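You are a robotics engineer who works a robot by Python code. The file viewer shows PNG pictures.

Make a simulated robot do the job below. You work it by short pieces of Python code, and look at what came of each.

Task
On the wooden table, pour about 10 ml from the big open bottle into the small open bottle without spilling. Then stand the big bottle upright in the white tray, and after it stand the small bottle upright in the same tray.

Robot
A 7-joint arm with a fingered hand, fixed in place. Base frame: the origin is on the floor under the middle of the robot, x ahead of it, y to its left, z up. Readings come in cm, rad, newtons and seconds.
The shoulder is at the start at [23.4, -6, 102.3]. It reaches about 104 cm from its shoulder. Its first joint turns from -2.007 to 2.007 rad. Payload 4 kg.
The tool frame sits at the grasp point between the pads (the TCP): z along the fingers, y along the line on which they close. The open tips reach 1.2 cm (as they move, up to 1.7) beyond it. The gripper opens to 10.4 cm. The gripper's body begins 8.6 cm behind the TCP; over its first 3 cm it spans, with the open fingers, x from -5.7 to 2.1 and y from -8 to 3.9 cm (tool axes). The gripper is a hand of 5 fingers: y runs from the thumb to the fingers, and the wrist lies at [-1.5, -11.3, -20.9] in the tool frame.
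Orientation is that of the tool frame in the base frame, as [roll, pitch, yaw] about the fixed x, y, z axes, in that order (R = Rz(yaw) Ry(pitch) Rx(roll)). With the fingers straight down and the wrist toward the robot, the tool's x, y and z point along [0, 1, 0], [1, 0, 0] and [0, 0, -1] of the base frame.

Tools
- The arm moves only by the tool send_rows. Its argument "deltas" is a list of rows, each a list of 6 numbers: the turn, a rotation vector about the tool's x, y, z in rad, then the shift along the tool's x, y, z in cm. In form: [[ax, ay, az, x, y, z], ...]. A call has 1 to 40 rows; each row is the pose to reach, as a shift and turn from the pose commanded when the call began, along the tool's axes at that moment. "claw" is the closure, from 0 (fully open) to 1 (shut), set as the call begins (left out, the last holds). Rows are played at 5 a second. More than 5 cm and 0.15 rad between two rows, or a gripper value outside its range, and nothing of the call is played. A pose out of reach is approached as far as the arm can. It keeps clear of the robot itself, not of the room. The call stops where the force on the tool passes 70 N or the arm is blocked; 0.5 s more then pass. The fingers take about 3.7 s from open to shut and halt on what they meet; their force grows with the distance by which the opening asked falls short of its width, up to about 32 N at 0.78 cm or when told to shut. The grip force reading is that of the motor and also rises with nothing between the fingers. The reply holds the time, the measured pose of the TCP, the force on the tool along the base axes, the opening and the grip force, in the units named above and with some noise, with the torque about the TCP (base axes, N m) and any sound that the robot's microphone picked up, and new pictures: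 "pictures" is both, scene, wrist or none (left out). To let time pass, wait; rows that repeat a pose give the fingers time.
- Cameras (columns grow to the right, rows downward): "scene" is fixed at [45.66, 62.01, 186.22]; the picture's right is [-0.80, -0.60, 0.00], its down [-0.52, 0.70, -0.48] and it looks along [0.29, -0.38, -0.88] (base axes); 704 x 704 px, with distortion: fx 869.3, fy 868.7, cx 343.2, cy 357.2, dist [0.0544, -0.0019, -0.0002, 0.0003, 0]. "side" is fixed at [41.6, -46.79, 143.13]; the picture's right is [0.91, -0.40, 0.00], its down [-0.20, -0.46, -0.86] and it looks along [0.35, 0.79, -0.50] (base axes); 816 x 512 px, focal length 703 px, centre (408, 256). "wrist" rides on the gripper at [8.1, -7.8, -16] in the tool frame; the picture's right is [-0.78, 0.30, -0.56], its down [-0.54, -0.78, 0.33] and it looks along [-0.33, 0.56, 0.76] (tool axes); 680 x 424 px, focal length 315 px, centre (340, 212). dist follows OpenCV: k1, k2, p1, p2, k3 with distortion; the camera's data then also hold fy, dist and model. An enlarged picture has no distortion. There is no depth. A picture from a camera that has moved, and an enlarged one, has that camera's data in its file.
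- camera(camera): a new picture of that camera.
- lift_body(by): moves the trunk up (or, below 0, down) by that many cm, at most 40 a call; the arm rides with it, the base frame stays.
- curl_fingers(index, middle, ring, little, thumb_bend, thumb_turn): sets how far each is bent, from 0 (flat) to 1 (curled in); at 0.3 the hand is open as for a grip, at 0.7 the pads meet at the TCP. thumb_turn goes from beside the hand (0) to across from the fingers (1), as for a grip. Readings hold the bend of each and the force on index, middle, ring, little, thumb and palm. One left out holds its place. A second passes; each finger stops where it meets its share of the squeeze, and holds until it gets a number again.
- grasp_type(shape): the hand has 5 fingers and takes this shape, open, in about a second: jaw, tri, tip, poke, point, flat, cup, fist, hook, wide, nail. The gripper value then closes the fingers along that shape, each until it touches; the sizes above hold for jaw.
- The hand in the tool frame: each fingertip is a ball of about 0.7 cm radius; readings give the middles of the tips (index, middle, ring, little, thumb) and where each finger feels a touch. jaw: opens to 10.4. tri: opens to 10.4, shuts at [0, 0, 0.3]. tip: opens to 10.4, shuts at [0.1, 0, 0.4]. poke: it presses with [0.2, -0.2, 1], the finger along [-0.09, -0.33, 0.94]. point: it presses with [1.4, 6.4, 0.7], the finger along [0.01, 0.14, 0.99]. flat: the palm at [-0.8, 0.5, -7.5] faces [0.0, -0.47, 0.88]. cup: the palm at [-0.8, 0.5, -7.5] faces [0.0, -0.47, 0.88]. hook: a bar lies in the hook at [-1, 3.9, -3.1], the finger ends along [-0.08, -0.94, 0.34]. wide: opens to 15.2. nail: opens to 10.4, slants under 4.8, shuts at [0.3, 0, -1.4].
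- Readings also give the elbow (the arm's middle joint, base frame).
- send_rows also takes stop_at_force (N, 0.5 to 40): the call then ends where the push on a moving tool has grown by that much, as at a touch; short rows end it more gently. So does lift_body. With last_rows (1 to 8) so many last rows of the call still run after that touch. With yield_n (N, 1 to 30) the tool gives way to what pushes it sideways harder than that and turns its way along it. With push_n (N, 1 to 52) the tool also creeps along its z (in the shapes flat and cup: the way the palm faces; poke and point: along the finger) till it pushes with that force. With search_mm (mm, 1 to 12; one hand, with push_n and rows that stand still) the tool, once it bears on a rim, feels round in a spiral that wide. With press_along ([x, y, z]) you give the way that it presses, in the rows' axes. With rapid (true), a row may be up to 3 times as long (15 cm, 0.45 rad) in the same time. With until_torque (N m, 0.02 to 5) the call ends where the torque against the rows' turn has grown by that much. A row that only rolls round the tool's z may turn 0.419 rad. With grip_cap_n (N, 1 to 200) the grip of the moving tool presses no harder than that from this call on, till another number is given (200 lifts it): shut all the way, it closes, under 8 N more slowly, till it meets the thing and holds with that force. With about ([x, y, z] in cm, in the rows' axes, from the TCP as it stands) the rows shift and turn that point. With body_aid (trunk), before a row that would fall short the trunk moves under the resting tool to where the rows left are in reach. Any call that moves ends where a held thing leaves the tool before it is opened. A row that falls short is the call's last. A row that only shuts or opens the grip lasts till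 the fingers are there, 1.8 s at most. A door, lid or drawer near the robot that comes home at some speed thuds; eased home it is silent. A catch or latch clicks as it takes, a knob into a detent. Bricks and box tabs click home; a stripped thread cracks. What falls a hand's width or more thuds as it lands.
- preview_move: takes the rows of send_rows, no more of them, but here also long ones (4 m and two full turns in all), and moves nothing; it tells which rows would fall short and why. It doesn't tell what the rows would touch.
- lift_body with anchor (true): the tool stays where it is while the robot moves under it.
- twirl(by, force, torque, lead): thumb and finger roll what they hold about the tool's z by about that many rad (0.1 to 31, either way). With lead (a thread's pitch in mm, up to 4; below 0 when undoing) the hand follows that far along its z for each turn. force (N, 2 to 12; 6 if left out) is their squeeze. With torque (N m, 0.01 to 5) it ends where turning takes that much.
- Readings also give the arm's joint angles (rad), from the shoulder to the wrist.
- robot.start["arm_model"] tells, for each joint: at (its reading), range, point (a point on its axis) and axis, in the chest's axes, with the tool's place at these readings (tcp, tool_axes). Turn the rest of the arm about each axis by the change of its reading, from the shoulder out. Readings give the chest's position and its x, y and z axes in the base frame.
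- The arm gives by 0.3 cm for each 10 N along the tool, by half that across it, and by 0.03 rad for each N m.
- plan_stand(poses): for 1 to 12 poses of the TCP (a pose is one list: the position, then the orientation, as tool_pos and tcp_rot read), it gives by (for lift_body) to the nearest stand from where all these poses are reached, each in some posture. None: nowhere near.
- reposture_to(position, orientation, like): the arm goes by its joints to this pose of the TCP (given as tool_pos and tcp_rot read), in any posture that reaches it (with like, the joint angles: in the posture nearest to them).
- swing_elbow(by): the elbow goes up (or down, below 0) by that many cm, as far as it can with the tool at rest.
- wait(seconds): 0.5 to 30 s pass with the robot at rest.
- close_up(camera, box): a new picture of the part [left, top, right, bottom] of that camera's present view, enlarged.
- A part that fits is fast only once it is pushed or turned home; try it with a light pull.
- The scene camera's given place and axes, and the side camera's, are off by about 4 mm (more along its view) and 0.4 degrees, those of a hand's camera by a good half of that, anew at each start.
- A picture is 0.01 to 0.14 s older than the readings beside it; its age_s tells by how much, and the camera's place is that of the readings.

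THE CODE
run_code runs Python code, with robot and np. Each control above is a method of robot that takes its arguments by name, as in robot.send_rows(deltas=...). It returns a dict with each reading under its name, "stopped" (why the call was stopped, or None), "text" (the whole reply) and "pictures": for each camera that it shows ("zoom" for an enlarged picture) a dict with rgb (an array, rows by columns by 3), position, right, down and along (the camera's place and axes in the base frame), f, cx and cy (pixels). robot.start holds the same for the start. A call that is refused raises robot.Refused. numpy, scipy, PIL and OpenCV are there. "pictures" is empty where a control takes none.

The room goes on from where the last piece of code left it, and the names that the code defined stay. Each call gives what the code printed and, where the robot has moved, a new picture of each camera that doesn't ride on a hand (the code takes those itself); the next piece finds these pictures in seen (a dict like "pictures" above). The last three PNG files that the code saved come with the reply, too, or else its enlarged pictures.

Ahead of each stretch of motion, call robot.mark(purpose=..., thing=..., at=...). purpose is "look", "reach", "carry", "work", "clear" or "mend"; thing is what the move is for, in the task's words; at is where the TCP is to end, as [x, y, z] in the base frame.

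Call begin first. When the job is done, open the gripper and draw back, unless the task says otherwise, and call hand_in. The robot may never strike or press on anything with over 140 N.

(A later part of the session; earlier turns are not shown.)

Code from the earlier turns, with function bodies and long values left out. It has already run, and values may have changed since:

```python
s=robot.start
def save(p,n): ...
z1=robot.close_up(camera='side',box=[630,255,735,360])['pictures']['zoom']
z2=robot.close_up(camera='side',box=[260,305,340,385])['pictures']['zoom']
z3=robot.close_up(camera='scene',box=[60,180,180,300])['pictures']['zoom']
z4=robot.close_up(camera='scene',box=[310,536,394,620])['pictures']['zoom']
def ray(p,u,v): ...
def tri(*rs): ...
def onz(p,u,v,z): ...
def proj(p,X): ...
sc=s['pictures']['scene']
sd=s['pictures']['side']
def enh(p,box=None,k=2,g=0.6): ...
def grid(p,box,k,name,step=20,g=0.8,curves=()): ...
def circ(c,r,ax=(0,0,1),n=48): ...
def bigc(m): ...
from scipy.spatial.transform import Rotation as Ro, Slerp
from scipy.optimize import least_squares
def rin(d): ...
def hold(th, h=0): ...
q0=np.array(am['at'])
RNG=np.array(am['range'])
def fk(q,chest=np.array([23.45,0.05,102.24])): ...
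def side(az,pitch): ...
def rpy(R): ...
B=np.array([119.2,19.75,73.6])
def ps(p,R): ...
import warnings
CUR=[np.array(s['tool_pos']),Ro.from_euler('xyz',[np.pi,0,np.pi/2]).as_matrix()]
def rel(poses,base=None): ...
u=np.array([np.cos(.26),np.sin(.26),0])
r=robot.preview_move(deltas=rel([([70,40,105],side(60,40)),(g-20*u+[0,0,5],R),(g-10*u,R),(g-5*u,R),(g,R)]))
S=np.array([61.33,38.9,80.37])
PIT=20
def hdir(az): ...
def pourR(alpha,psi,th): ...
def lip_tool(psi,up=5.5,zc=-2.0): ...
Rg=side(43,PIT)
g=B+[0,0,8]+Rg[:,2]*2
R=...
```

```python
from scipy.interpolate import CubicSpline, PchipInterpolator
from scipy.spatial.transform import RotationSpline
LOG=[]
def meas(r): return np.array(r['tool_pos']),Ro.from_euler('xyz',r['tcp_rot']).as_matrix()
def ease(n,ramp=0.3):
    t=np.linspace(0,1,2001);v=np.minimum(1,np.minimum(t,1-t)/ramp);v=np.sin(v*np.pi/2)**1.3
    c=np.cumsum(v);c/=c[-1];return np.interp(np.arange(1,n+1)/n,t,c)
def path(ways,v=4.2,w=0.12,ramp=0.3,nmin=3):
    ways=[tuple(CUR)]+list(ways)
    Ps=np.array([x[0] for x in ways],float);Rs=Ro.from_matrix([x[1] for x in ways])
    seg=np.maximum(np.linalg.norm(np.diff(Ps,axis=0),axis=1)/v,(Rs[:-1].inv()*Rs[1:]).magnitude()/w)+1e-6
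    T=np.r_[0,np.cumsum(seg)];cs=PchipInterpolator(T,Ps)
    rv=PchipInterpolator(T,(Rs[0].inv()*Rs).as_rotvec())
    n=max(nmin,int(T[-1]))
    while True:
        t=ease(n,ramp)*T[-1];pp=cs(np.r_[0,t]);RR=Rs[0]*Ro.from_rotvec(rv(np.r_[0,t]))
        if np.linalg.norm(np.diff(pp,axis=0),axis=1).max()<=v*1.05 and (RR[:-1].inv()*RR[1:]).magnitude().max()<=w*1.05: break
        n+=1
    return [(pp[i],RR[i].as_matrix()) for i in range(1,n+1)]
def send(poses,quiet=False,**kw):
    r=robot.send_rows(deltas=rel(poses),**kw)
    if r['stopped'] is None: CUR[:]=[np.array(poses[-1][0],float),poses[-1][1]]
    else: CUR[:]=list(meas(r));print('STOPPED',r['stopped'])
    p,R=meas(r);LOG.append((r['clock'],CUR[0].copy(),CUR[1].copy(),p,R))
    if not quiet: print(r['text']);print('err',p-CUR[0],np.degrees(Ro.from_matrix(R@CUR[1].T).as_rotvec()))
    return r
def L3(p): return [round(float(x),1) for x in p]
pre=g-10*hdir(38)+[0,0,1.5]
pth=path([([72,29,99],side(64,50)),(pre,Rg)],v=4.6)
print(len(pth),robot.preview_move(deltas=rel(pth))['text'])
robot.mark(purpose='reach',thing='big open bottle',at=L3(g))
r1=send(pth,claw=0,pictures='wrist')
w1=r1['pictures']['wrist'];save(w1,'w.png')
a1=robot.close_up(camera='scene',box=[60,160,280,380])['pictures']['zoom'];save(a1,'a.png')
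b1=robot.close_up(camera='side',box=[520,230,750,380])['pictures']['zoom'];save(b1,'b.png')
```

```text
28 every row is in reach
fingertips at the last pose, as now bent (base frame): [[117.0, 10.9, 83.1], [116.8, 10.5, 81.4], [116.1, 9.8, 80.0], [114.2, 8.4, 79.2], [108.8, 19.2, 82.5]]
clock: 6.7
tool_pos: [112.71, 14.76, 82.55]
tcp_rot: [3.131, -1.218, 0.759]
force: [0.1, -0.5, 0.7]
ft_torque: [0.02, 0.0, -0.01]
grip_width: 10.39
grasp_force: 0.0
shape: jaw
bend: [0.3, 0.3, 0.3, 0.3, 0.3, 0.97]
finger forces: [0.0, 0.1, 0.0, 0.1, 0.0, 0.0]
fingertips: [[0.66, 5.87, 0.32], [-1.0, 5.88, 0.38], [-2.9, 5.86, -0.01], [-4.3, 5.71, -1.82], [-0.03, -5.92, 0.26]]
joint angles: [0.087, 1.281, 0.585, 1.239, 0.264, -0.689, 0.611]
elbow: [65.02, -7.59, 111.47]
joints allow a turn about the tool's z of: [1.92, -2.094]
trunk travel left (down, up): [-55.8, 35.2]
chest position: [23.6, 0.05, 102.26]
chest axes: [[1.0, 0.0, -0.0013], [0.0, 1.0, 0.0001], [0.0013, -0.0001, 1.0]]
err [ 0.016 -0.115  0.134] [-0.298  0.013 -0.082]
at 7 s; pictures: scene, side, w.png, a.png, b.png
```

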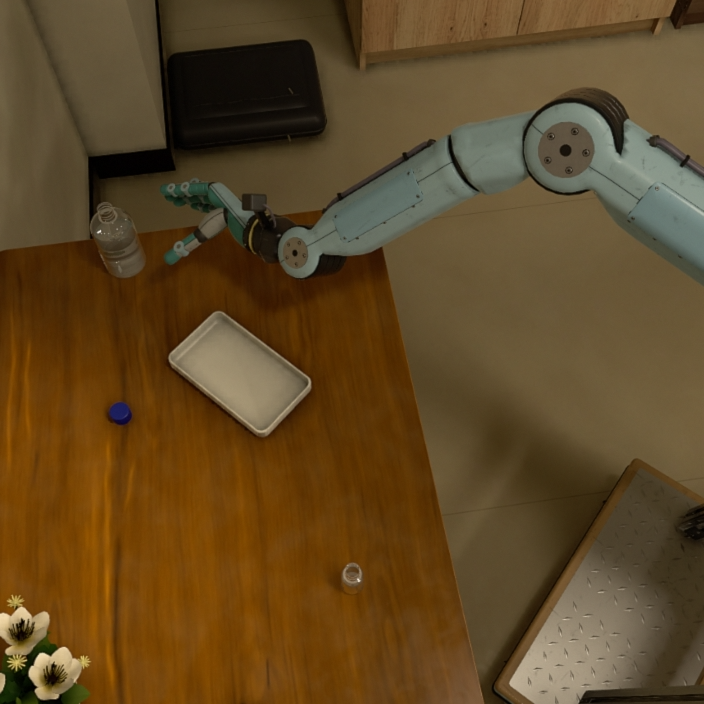

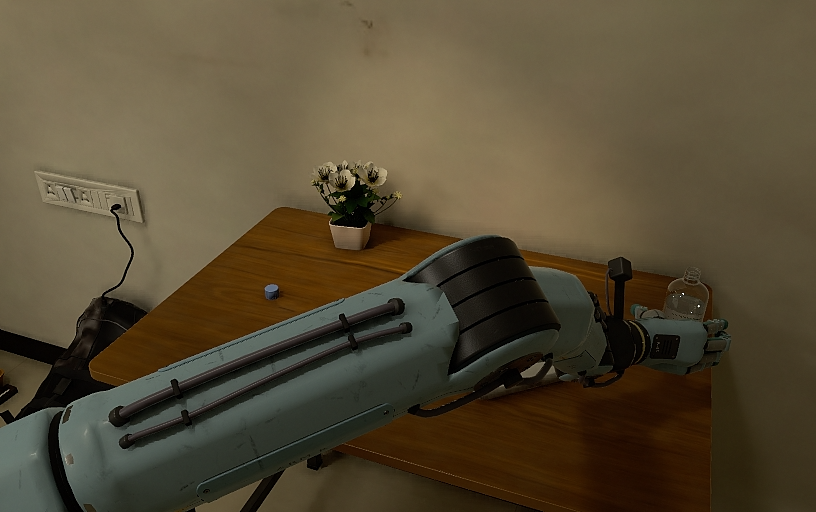

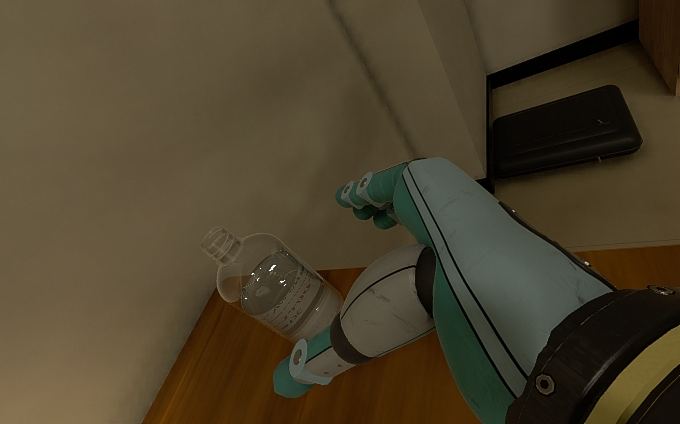

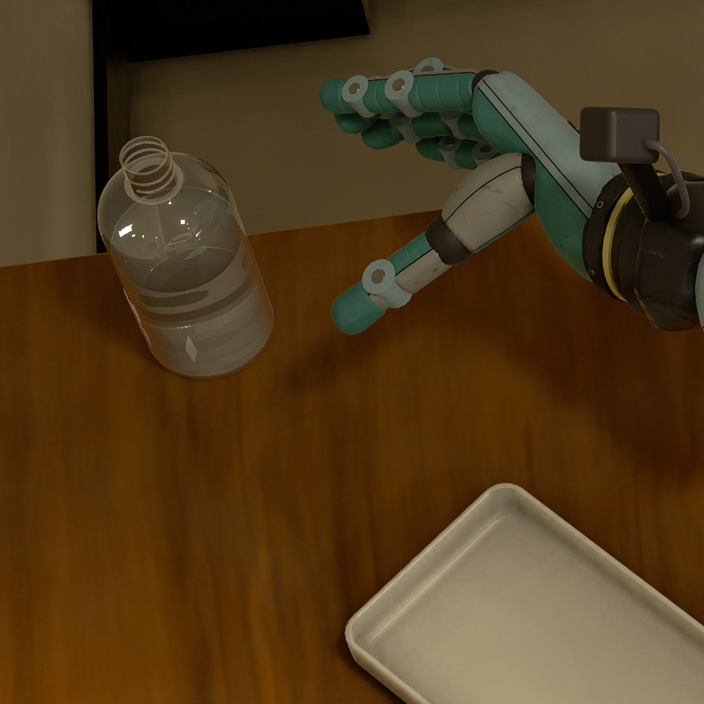

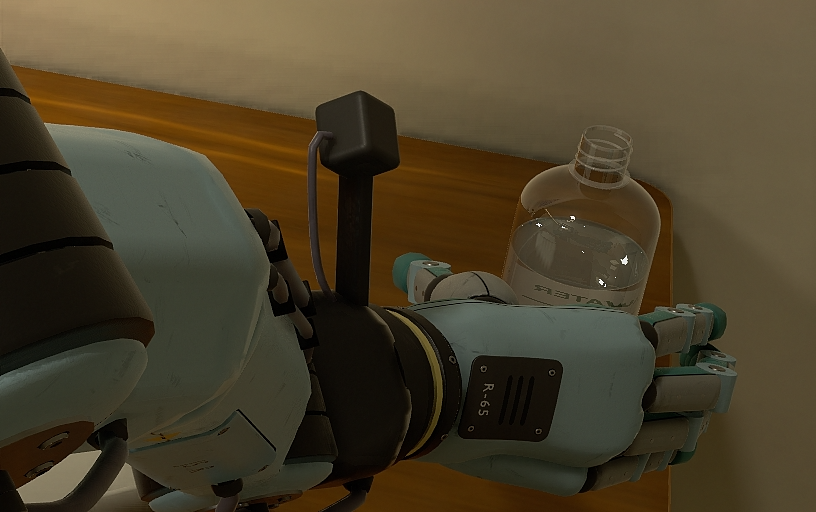

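```python
p,R=meas(r1);tips=p+np.array(r1['fingertips'])@R.T
print('scene tips',proj(a1,tips));print('side tips',proj(b1,tips));print('wrist tips',proj(w1,tips))
print('thumb',tri(ray(a1,353,313),ray(b1,413,273)),tips[4]);print('index',tri(ray(a1,337,95),ray(b1,708,321)),tips[0])
wz1=robot.close_up(camera='wrist',box=[180,215,370,350])['pictures']['zoom']
grid(wz1,[0,0,680,424],2,'a.png',curves=bigc(np.array([119.2,19.75,87.0])))
# hand outline in tool frame, plane x=0
def ontool(pic,u,v,x=0):
    o,d=ray(pic,u,v);o=R.T@(o-p);d=R.T@d;return o+d*(x-o[0])/d[0]
for n,uv,x in [('tip',(337,95),.6),('dip',(357,95),.6),('pip',(402,93),.6),('mcp',(490,90),.6),('ttip',(353,313),0),('tip j',(385,285),0),('tmcp',(448,242),0),('thenar inner',(462,180),0),('thenar in2',(500,154),0),('tbase',(525,180),0)]: print(n,ontool(a1,*uv,x))
```

```text
scene tips [[333.726 112.393]
 [350.692 132.556]
 [378.145 152.783]
 [426.1   160.27 ]
 [346.055 326.735]]
side tips [[710.139 323.793]
 [701.714 360.549]
 [691.715 404.851]
 [682.012 446.402]
 [420.947 277.846]]
wrist tips [[350.018 195.153]
 [366.961 207.834]
 [389.307 219.981]
 [420.304 223.996]
 [297.146 374.542]]
thumb (array([108.327,  18.973,  83.18 ]), [0.27, 0.27]) [108.85   19.254  82.41 ]
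index (array([116.833,  10.496,  83.744]), [0.32, 0.32]) [117.093  10.822  83.08 ]
tip [0.6   6.888 0.174]
dip [ 0.6    6.48  -0.884]
pip [ 0.6    5.689 -3.24 ]
mcp [ 0.6    4.124 -7.745]
ttip [ 0.    -5.32  -0.116]
tip j [ 0.    -4.351 -1.77 ]
tmcp [ 0.    -3.11  -5.004]
thenar inner [-0.     0.079 -5.832]
thenar in2 [ 0.     0.833 -7.796]
tbase [ 0.    -1.078 -8.966]
at 7 s; pictures: a.png
```

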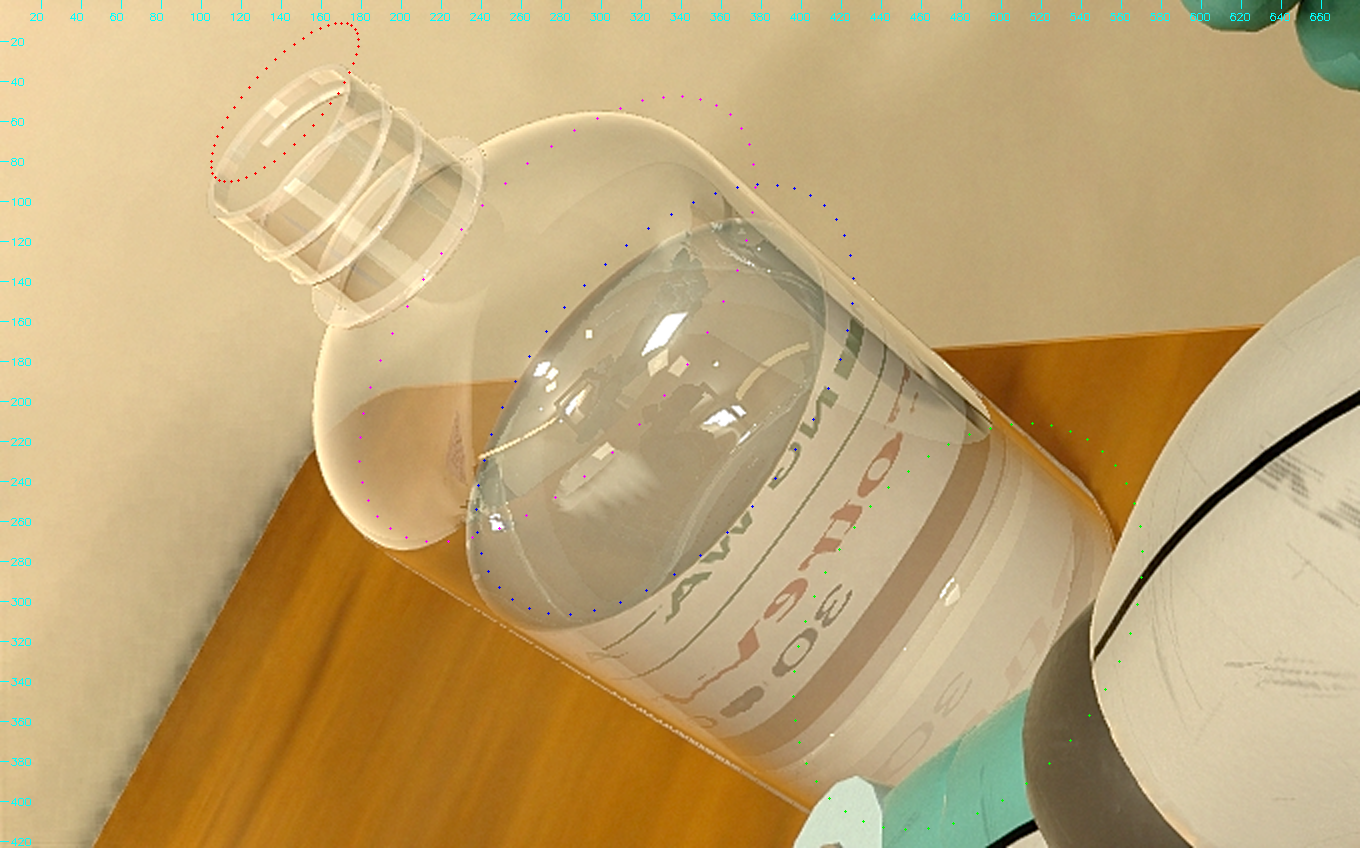

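```python
w0=s['pictures']['wrist']
def corr(pic,e):
    q=dict(pic);M=np.c_[pic['right'],pic['down'],pic['along']];M2=M@Ro.from_rotvec(e[3:6]).as_matrix()
    q['position']=np.array(pic['position'])+M@e[:3];q['right'],q['down'],q['along']=M2.T;return q
OBS=[('side',z1,'bm',462,75,1.5),('scene',z3,'bm',263,167,1.5),('wrist',wz1,'bm',139.5,69.5,3),('wrist',w0,'bm',471,81,2),
('side',z2,'sm',392.5,144,1.5),('scene',z4,'sm',356,286,1.5),
('side',sd,'cap',521,295,1),('scene',sc,'cap',120,411,1),('wrist',w0,'cap',388.5,94,1.5),
('side',sd,'cap2',271.5,288,1),('wrist',w0,'cap2',277,140,1.5),
('scene',a1,'th',353,313,5),('side',b1,'th',413,273,6),('wrist',w1,'th',293,378,5),
('scene',a1,'ix',337,95,5),('side',b1,'ix',708,321,6),('wrist',w1,'ix',347,197,4)]
KN={'th':tips[4],'ix':tips[0]}
X0={'bm':[119.2,19.8,87],'sm':S,'cap':[101.3,39.3,75.4],'cap2':[61.9,59.5,75]}
CI={'scene':0,'side':1,'wrist':2}
def ba(OBS,X0):
    names=list(X0)
    sig=np.r_[[.4,.4,.7,.007,.007,.007]*2,[.22,.22,.35,.004,.004,.004]]
    def f(x):
        pts=dict(KN);pts.update({n:x[18+3*i:21+3*i] for i,n in enumerate(names)})
        return np.r_[x[:18]/sig,np.concatenate([(proj(corr(pic,x[6*CI[c]:6*CI[c]+6]),pts[n])[0]-[u,v])/sg for c,pic,n,u,v,sg in OBS])]
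    o=least_squares(f,np.r_[np.zeros(18),np.concatenate([X0[n] for n in names])]);C=np.sqrt(np.diag(np.linalg.inv(o.jac.T@o.jac)))
    for i,n in enumerate(names): print(n,o.x[18+3*i:21+3*i],C[18+3*i:21+3*i])
    print(o.x[:18].reshape(3,6));print(o.fun[18:].reshape(-1,2).T);return o.x
E=ba(OBS,X0)
```

```text
bm [119.592  20.093  86.378] [0.184 0.115 0.158]
sm [61.423 39.38  79.59 ] [0.242 0.299 0.383]
cap [101.734  39.731  74.558] [0.258 0.205 0.301]
cap2 [62.041 59.608 74.567] [0.316 0.328 0.462]
[[-0.058  0.09   0.045 -0.005 -0.002  0.001]
 [ 0.033  0.022 -0.148 -0.002  0.001 -0.002]
 [ 0.147 -0.006 -0.02   0.003  0.004 -0.   ]]
[[ 0.101  0.05   0.087  0.255 -0.006 -0.003 -0.154 -0.143  0.714 -0.031  0.033 -0.371  0.479 -0.021  0.249 -0.642 -0.084]
 [-0.084 -0.046  0.303 -0.72   0.002 -0.002  0.301  0.084 -0.287  0.043 -0.082 -0.185  0.121 -0.452  0.505 -0.139 -0.198]]
at 7 s; pictures: none, as the robot has not moved
```

```python
B=np.array([119.6,20.1,72.9]);g=B+[0,0,7.7]+Rg[:,2]*1.9+Rg[:,1]*0.2-np.array([0,-.1,.1])
pth=path([(g,Rg)],v=1.6)
print(len(pth),robot.preview_move(deltas=rel(pth))['text'])
if 'every row' in robot.preview_move(deltas=rel(pth))['text']:
    robot.mark(purpose='reach',thing='big open bottle',at=L3(g))
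    r2=send(pth,pictures='wrist')
    w2=r2['pictures']['wrist'];save(w2,'w.png')
    a2=robot.close_up(camera='scene',box=[60,160,220,320])['pictures']['zoom'];save(a2,'a.png')
```

```text
9 every row is in reach
fingertips at the last pose, as now bent (base frame): [[125.4, 17.2, 80.5], [125.1, 16.8, 78.9], [124.4, 16.2, 77.4], [122.6, 14.8, 76.6], [117.2, 25.6, 80.0]]
clock: 9.0
tool_pos: [121.03, 21.28, 80.02]
tcp_rot: [3.134, -1.219, 0.762]
force: [0.6, 0.2, -0.1]
ft_torque: [0.01, -0.01, -0.02]
grip_width: 10.39
grasp_force: 0.1
shape: jaw
bend: [0.3, 0.3, 0.3, 0.3, 0.3, 0.97]
finger forces: [0.0, 0.1, 0.1, 0.1, 0.0, 0.1]
fingertips: [[0.66, 5.87, 0.32], [-1.0, 5.88, 0.38], [-2.9, 5.86, -0.01], [-4.3, 5.71, -1.82], [-0.03, -5.92, 0.26]]
joint angles: [-0.183, 1.597, 0.49, 0.435, 0.696, -0.333, 0.227]
elbow: [64.59, 3.8, 97.76]
joints allow a turn about the tool's z of: [0.0, -0.524]
trunk travel left (down, up): [-55.8, 35.2]
chest position: [23.6, 0.08, 102.26]
chest axes: [[1.0, -0.0001, -0.0014], [0.0001, 1.0, -0.0002], [0.0014, 0.0002, 1.0]]
err [-0.012  0.009  0.17 ] [-0.216  0.011  0.251]
at 9 s; pictures: scene, side, w.png, a.png
```

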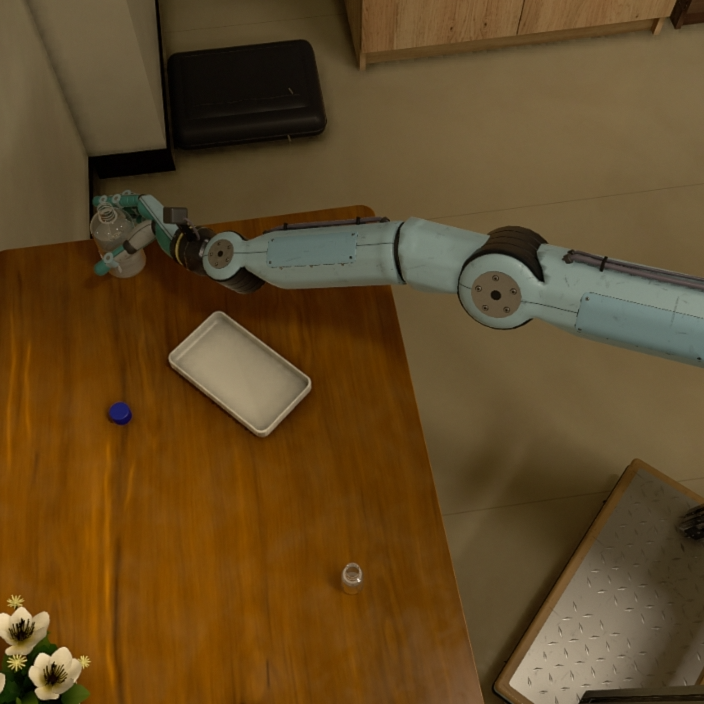

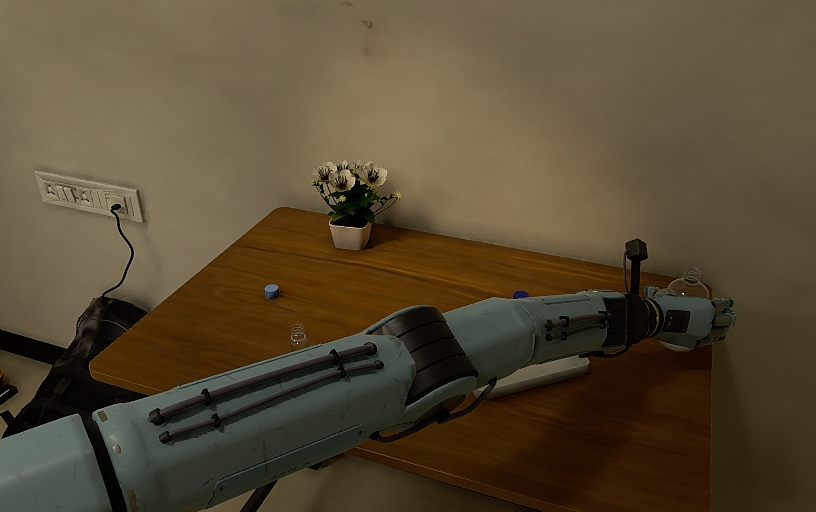

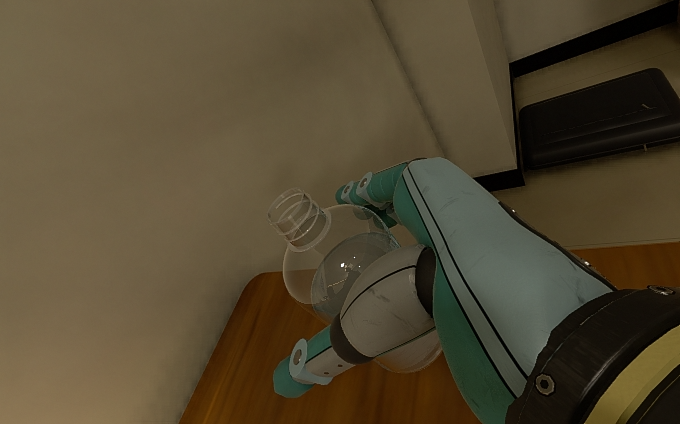

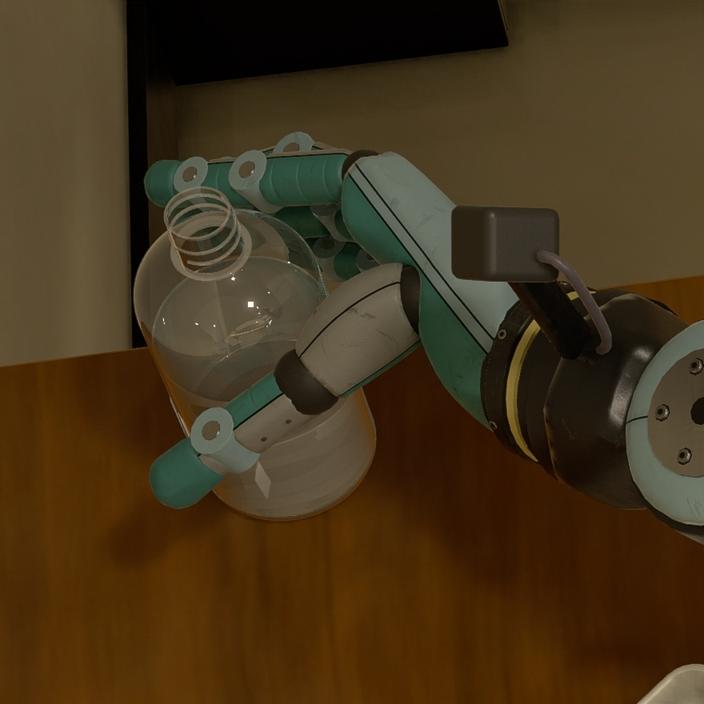

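```python
def C(pic,c): return corr(pic,E[6*CI[c]:6*CI[c]+6])
p,R=meas(r2);A=C(a2,'scene');Wc=C(w2,'wrist')
for n,ua,uw in [('mouth',(198,214),(284,203)),('thumb tip',(180,478),(293,378)),('thumb ip pin',(211,431),(299,357)),('thumb mcp',(308,384),(355,340)),('thenar',(358,328),(388,300)),('thumb base',(410,303),(428,280)),('ix tip',(168,183),(347,197)),('ix dip pin',(191,174),(348,190)),('ix pip pin',(247,169),(364,182)),('ix mcp',(368,182),(415,185))]:
    X,e=tri(ray(A,*ua),ray(Wc,*uw));print(n,R.T@(X-p),e,'height',round(X[2]-72.9,2),'from axis',round(np.linalg.norm((X-B)[:2]),2))
print(proj(A,E[18:21]))
```

```text
mouth [ 5.392 -0.172 -4.001] [0.03, 0.03] height 13.56 from axis 0.08
thumb tip [ 0.02  -5.956  0.174] [0.02, 0.02] height 7.06 from axis 6.18
thumb ip pin [ 0.972 -5.264 -1.635] [0.01, 0.01] height 8.58 from axis 5.19
thumb mcp [ 0.601 -4.399 -5.109] [0.05, 0.05] height 9.43 from axis 5.08
thenar [ 1.144 -3.254 -7.32 ] [0.02, 0.02] height 10.71 from axis 5.59
thumb base [ 1.235 -2.94  -9.278] [0.05, 0.05] height 11.47 from axis 7.03
ix tip [0.546 6.129 0.536] [0.07, 0.07] height 7.46 from axis 6.75
ix dip pin [ 1.3    5.461 -0.903] [0.05, 0.05] height 8.67 from axis 5.76
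ix pip pin [ 1.573  4.591 -3.31 ] [0.02, 0.02] height 9.75 from axis 4.76
ix mcp [ 1.4    2.224 -7.816] [0.19, 0.19] height 11.13 from axis 5.52
[[197.34 213.25]]
at 9 s; pictures: none, as the robot has not moved
```

```python
robot.mark(purpose='reach',thing='big open bottle',at=L3(g))
r3=send([tuple(CUR)],claw=1,grip_cap_n=24,pictures='wrist')
w3=r3['pictures']['wrist'];save(w3,'w.png')
a3=robot.close_up(camera='scene',box=[60,160,220,320])['pictures']['zoom'];save(a3,'a.png')
b3=robot.close_up(camera='side',box=[620,255,760,360])['pictures']['zoom'];save(b3,'b.png')
```

```text
clock: 12.2
tool_pos: [121.05, 21.31, 80.05]
tcp_rot: [3.128, -1.22, 0.766]
force: [1.2, -0.1, -0.1]
mean force: [0.21, -0.13, 0.19]
ft_torque: [-0.05, -0.07, 0.06]
grip_width: 3.83
grasp_force: 23.6
shape: jaw
bend: [0.6, 0.57, 0.53, 0.53, 0.51, 1.0]
finger forces: [16.2, 6.6, 3.3, 2.5, 27.8, 0.0]
fingertips: [[0.58, 2.1, 0.32], [-1.13, 2.48, 0.39], [-2.89, 3.01, 0.04], [-4.36, 3.22, -1.12], [0.13, -3.03, 0.17]]
touch: [[0.7, 2.7, -1.8], [-1.17, 2.11, 0.1], [-2.78, 2.51, -0.06], [-4.21, 2.63, -1.07], [0.08, -3.31, -2.26]]
joint angles: [-0.185, 1.599, 0.49, 0.429, 0.693, -0.333, 0.23]
elbow: [64.56, 3.74, 97.69]
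joints allow a turn about the tool's z of: [0.0, -0.524]
trunk travel left (down, up): [-55.8, 35.2]
chest position: [23.6, 0.08, 102.26]
chest axes: [[1.0, 0.0, -0.0013], [0.0, 1.0, -0.0002], [0.0013, 0.0002, 1.0]]
err [0.008 0.039 0.2  ] [-0.262 -0.112  0.157]
at 12 s; pictures: scene, side, w.png, a.png, b.png
```

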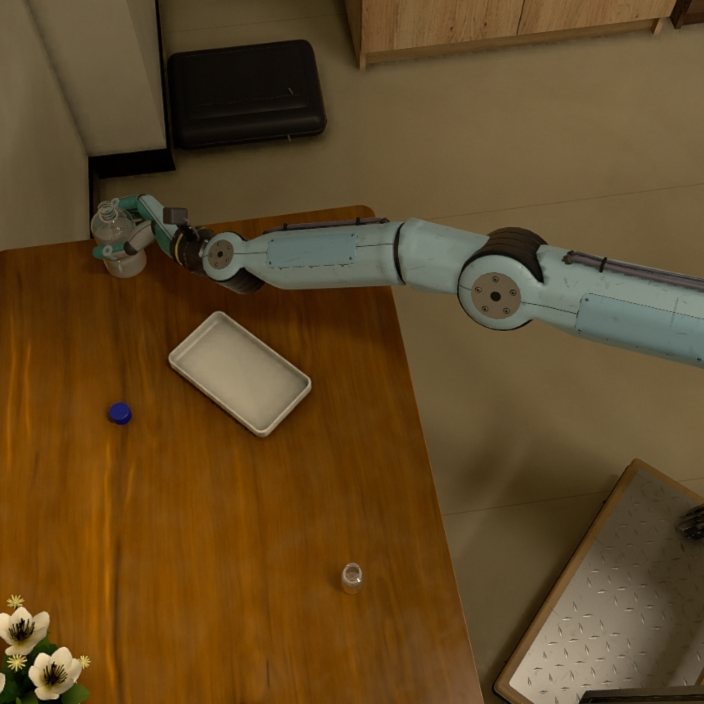

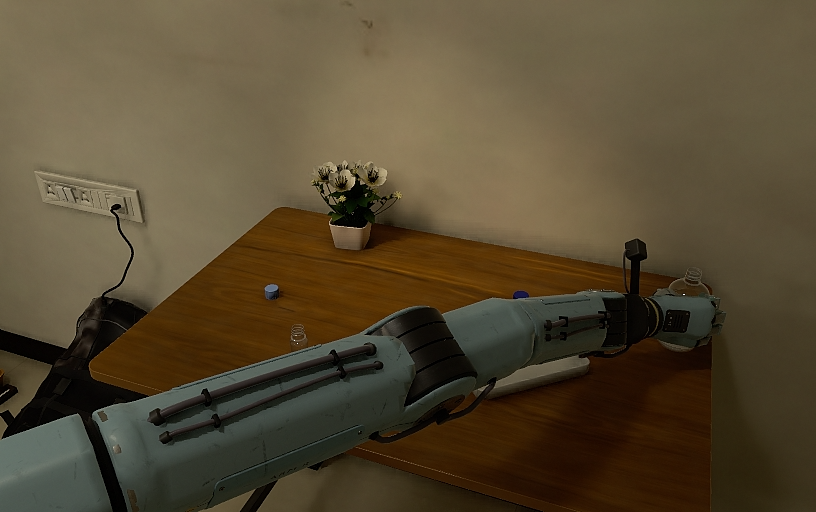

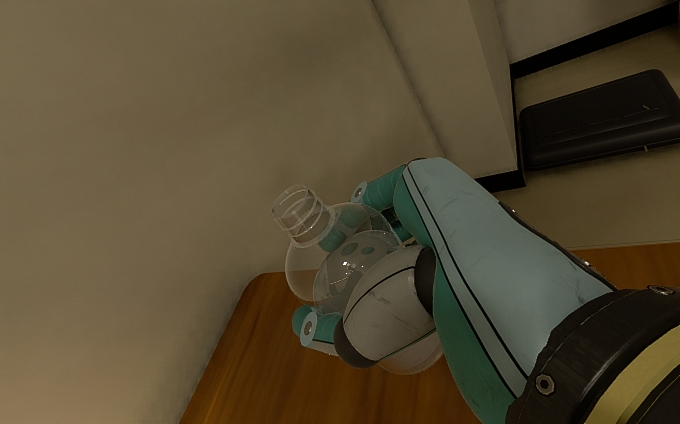

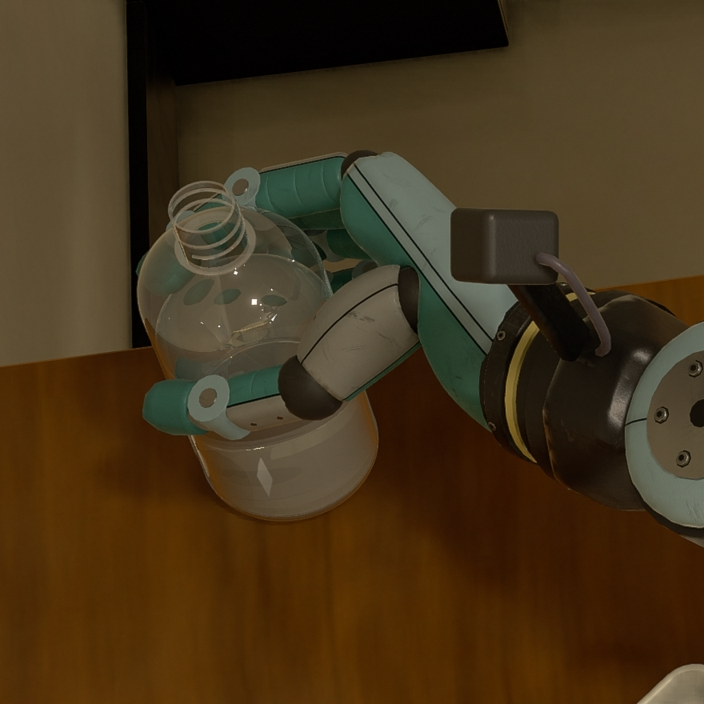

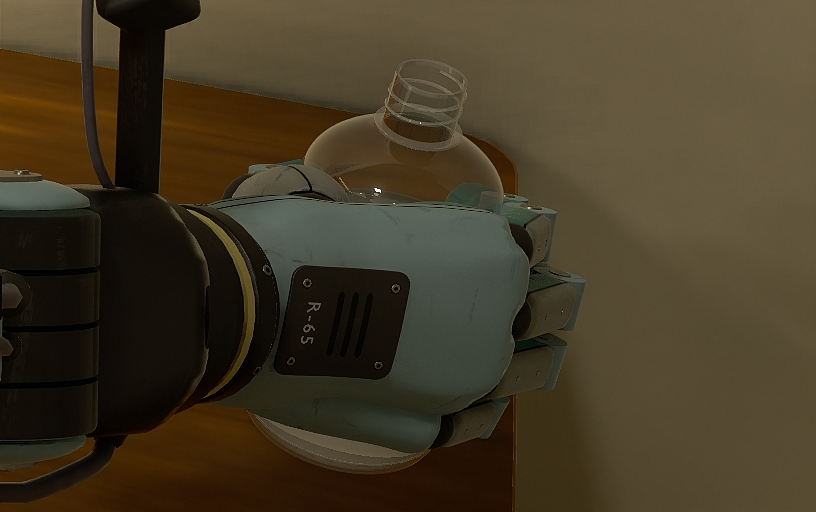

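```python
WB=[240,165,400,265]
wz3=robot.close_up(camera='wrist',box=WB)['pictures']['zoom']
p,R=meas(r3);X,e=tri(ray(C(a3,'scene'),202,208),ray(C(w3,'wrist'),288,199),ray(C(b3,'side'),433,77));Mt=R.T@(X-p);print(X,e,Mt)
at=R.T@np.array([0,0,1.]);print(at)
GR=(p.copy(),R.copy())
ALPHA,PSI=140,40
def lipT():
    R0=side(0,PIT);return Mt+R0.T@(0.97*hdir(PSI))
S=np.array([61.42,39.38,79.6])
def pp(th,dz,back,lat=0,alpha=None):
    al=ALPHA if alpha is None else alpha
    R=pourR(al,PSI,th);return (S+[0,0,dz]-back*hdir(ALPHA)+lat*hdir(ALPHA+90)-R@lipT(),R)
ways=[(CUR[0]+[-1.5,-0.5,3.5],Rg),(CUR[0]+[-12,1,7.5],side(48,PIT)),(np.array([82,32,87.5]),side(80,PIT)),pp(22,11,7,alpha=133),pp(55,5.5,2.5)]
pth=path(ways,v=3.8,w=0.11,ramp=0.2)
print(len(pth),robot.preview_move(deltas=rel(pth))['text'])
for p_,R_ in pth[::2]:
    a=R_@at;m=p_+R_@Mt;bot=circ(m-13.5*a,3.1,a);body=np.vstack([circ(m-d*a,3.1,a) for d in (3,6,9,13.5)])
    print(L3(p_),'low',round(bot[:,2].min()-72.9,1),'to small',round(np.linalg.norm(body-S,axis=1).min(),1),'tilt',round(np.degrees(np.arccos(a[2]))))
```

```text
[119.636  19.88   86.39 ] [0.03, 0.05, 0.05] [ 5.263  0.105 -4.065]
[ 0.939  0.005 -0.344]
29 every row is in reach
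fingertips at the last pose, as now bent (base frame): [[69.2, 36.8, 82.2], [70.4, 35.7, 81.7], [71.7, 34.4, 81.8], [72.4, 32.7, 82.3], [65.5, 34.6, 79.4]]
[121.0, 21.2, 80.1] low 0.1 to small 58.3 tilt 0
[119.9, 20.8, 82.8] low 2.8 to small 57.4 tilt 0
[115.8, 21.1, 85.7] low 5.7 to small 53.4 tilt 0
[109.1, 22.3, 87.3] low 7.3 to small 46.9 tilt 0
[102.9, 24.0, 87.4] low 7.3 to small 40.6 tilt 1
[96.5, 26.5, 87.5] low 7.3 to small 34.0 tilt 2
[90.3, 29.2, 87.5] low 7.3 to small 27.4 tilt 2
[84.2, 31.4, 87.5] low 7.4 to small 21.3 tilt 1
[77.8, 32.8, 87.1] low 7.0 to small 15.6 tilt 3
[71.1, 33.9, 85.6] low 5.3 to small 10.3 tilt 14
[68.7, 34.6, 84.1] low 4.1 to small 8.2 tilt 25
[68.2, 35.1, 82.9] low 3.3 to small 7.0 tilt 35
[67.9, 35.5, 81.9] low 2.9 to small 5.4 tilt 45
[67.8, 35.6, 81.1] low 2.7 to small 4.4 tilt 53
[67.8, 35.6, 80.9] low 2.7 to small 4.2 tilt 55
at 12 s; pictures: scene, side, 092_zoom.png
```

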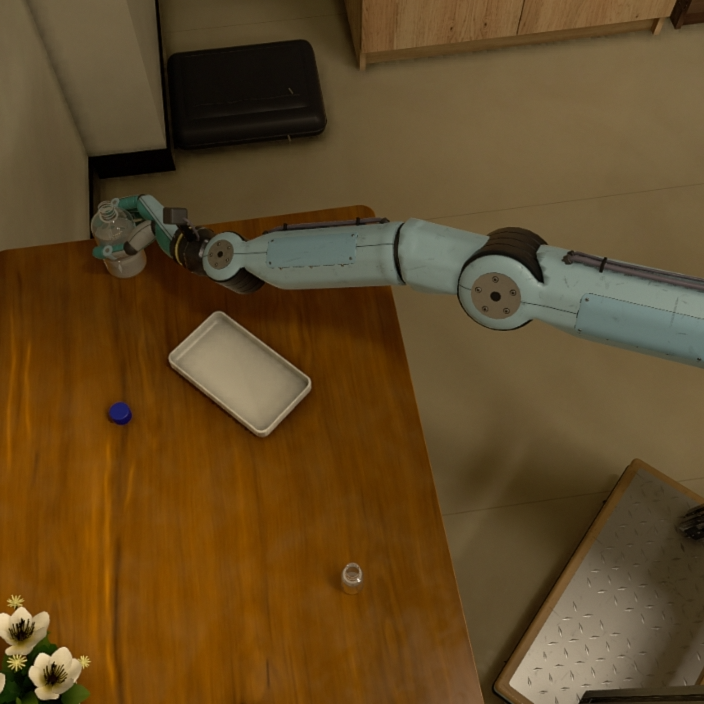

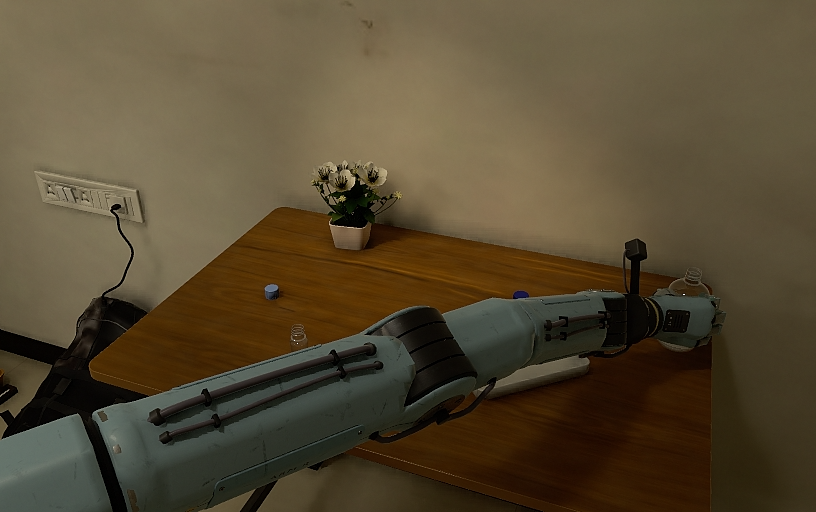

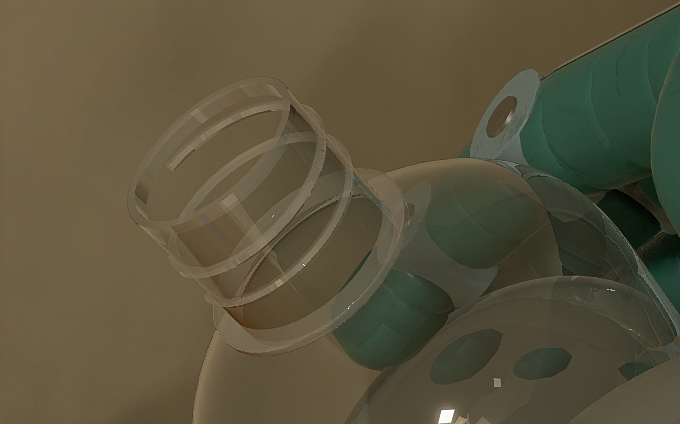

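```python
pth=path(ways,v=3.8,w=0.09,ramp=0.22);print(len(pth))
robot.mark(purpose='carry',thing='big open bottle to the small open bottle',at=L3(pth[-1][0]))
r4=send(pth,pictures='wrist')
w4=r4['pictures']['wrist'];save(w4,'w.png')
a4=robot.close_up(camera='scene',box=[260,470,420,630])['pictures']['zoom'];save(a4,'a.png')
wz4=robot.close_up(camera='wrist',box=WB)['pictures']['zoom'];save(wz4,'b.png')
```

```text
32
clock: 19.0
tool_pos: [67.91, 35.48, 81.1]
tcp_rot: [2.549, -0.33, 2.211]
force: [-0.5, 0.2, -2.5]
ft_torque: [0.04, -0.02, -0.02]
grip_width: 3.75
grasp_force: 23.9
shape: jaw
bend: [0.61, 0.58, 0.53, 0.53, 0.51, 1.0]
finger forces: [15.6, 6.9, 3.4, 2.8, 29.0, 0.0]
fingertips: [[0.57, 2.02, 0.26], [-0.97, 2.29, 0.39], [-2.73, 2.91, -0.02], [-4.2, 3.17, -1.39], [0.13, -3.03, 0.17]]
touch: [[0.81, 2.55, -1.7], [-1.09, 2.02, 0.07], [-2.79, 2.51, -0.14], [-4.11, 2.69, -1.15], [0.0, -3.35, -2.34]]
joint angles: [-0.257, 0.895, 0.487, 2.283, -0.045, -1.192, -0.044]
elbow: [57.13, 4.89, 126.14]
joints allow a turn about the tool's z of: [5.934, -5.76]
trunk travel left (down, up): [-55.8, 35.2]
chest position: [23.58, 0.09, 102.25]
chest axes: [[1.0, 0.0, -0.0011], [0.0, 1.0, -0.0003], [0.0011, 0.0003, 1.0]]
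err [ 0.1   -0.127  0.163] [ 0.057 -0.11   0.078]
at 19 s; pictures: scene, side, w.png, a.png, b.png
```

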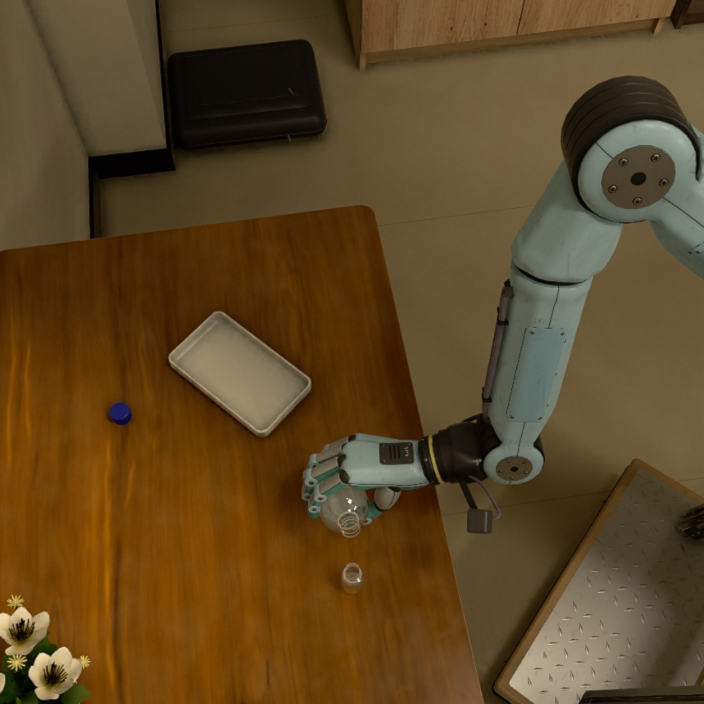

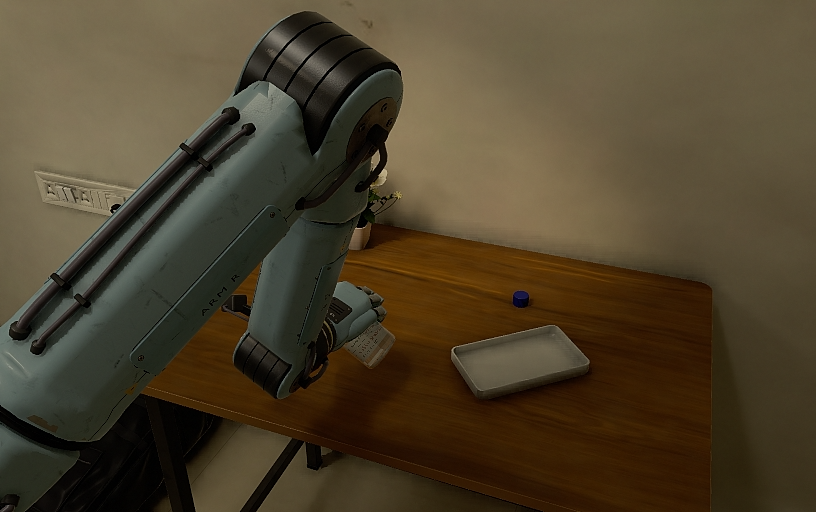

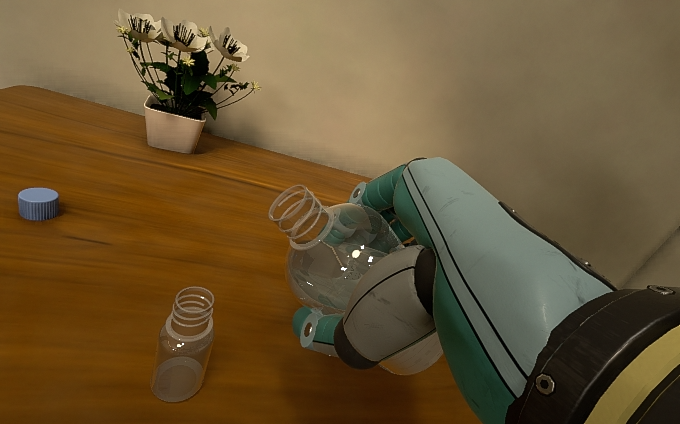

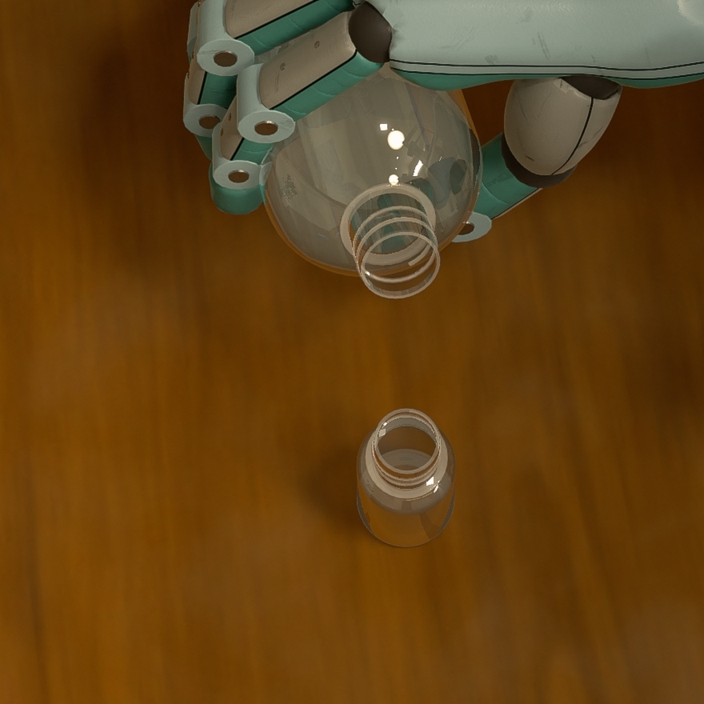

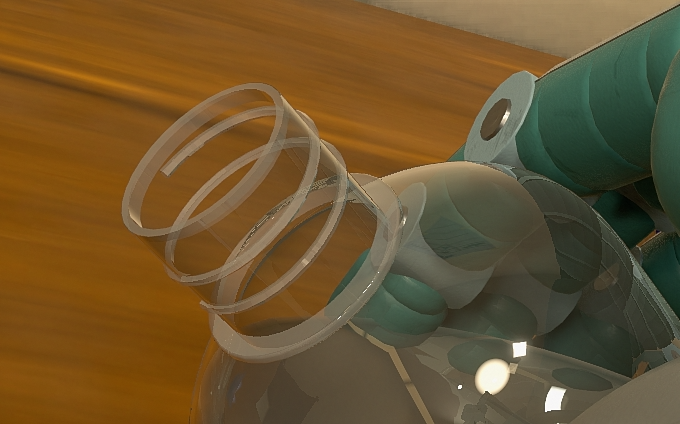

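```python
ws4=robot.close_up(camera='wrist',box=[90,280,290,405])['pictures']['zoom']
as4=robot.close_up(camera='scene',box=[305,505,395,595])['pictures']['zoom']
A=C(a4,'scene')
Mw,e=tri(ray(A,400,265.5),ray(C(wz4,'wrist'),204,160));print(Mw,e)
Sw,e=tri(ray(A,408,441),ray(C(w4,'wrist'),194.5,299));print(Sw,e)
p,R=meas(r4);print('in tool',R.T@(Mw-p),Mt)
aw=R@at
def smallc(S_): return [(circ(S_,.92),(255,0,0)),(circ(S_-[0,0,6.5],1.43),(0,255,0))]
def bigc2(m,a): return [(circ(m,1.08,a),(255,0,0)),(circ(m-1.8*a,1.33,a),(0,255,0)),(circ(m-4*a,3.1,a),(255,0,255)),(circ(m-13.1*a,3.1,a),(0,0,255))]
grid(C(ws4,'wrist'),[150,0,500,424],2,'a.png',curves=smallc(Sw))
grid(C(as4,'scene'),[150,0,550,704],2,'b.png',curves=smallc(Sw)+bigc2(Mw,aw))
grid(C(wz4,'wrist'),[80,40,480,424],2,'c.png',curves=bigc2(Mw,aw))
for w in (w4,wz4,ws4): print(w['position'],w['along'],w['right'])
```

```text
[63.431 37.054 86.088] [0.04, 0.04]
[61.475 39.326 79.6  ] [0.1, 0.1]
in tool [ 5.342 -0.277 -4.337] [ 5.263  0.105 -4.065]
[52.77 30.19 92.15] [ 0.839  0.356 -0.412] [ 0.505 -0.793  0.342]
[52.77 30.19 92.15] [ 0.839  0.356 -0.412] [ 0.505 -0.793  0.342]
[52.77 30.19 92.15] [ 0.839  0.356 -0.412] [ 0.505 -0.793  0.342]
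at 19 s; pictures: a.png, b.png, c.png
```

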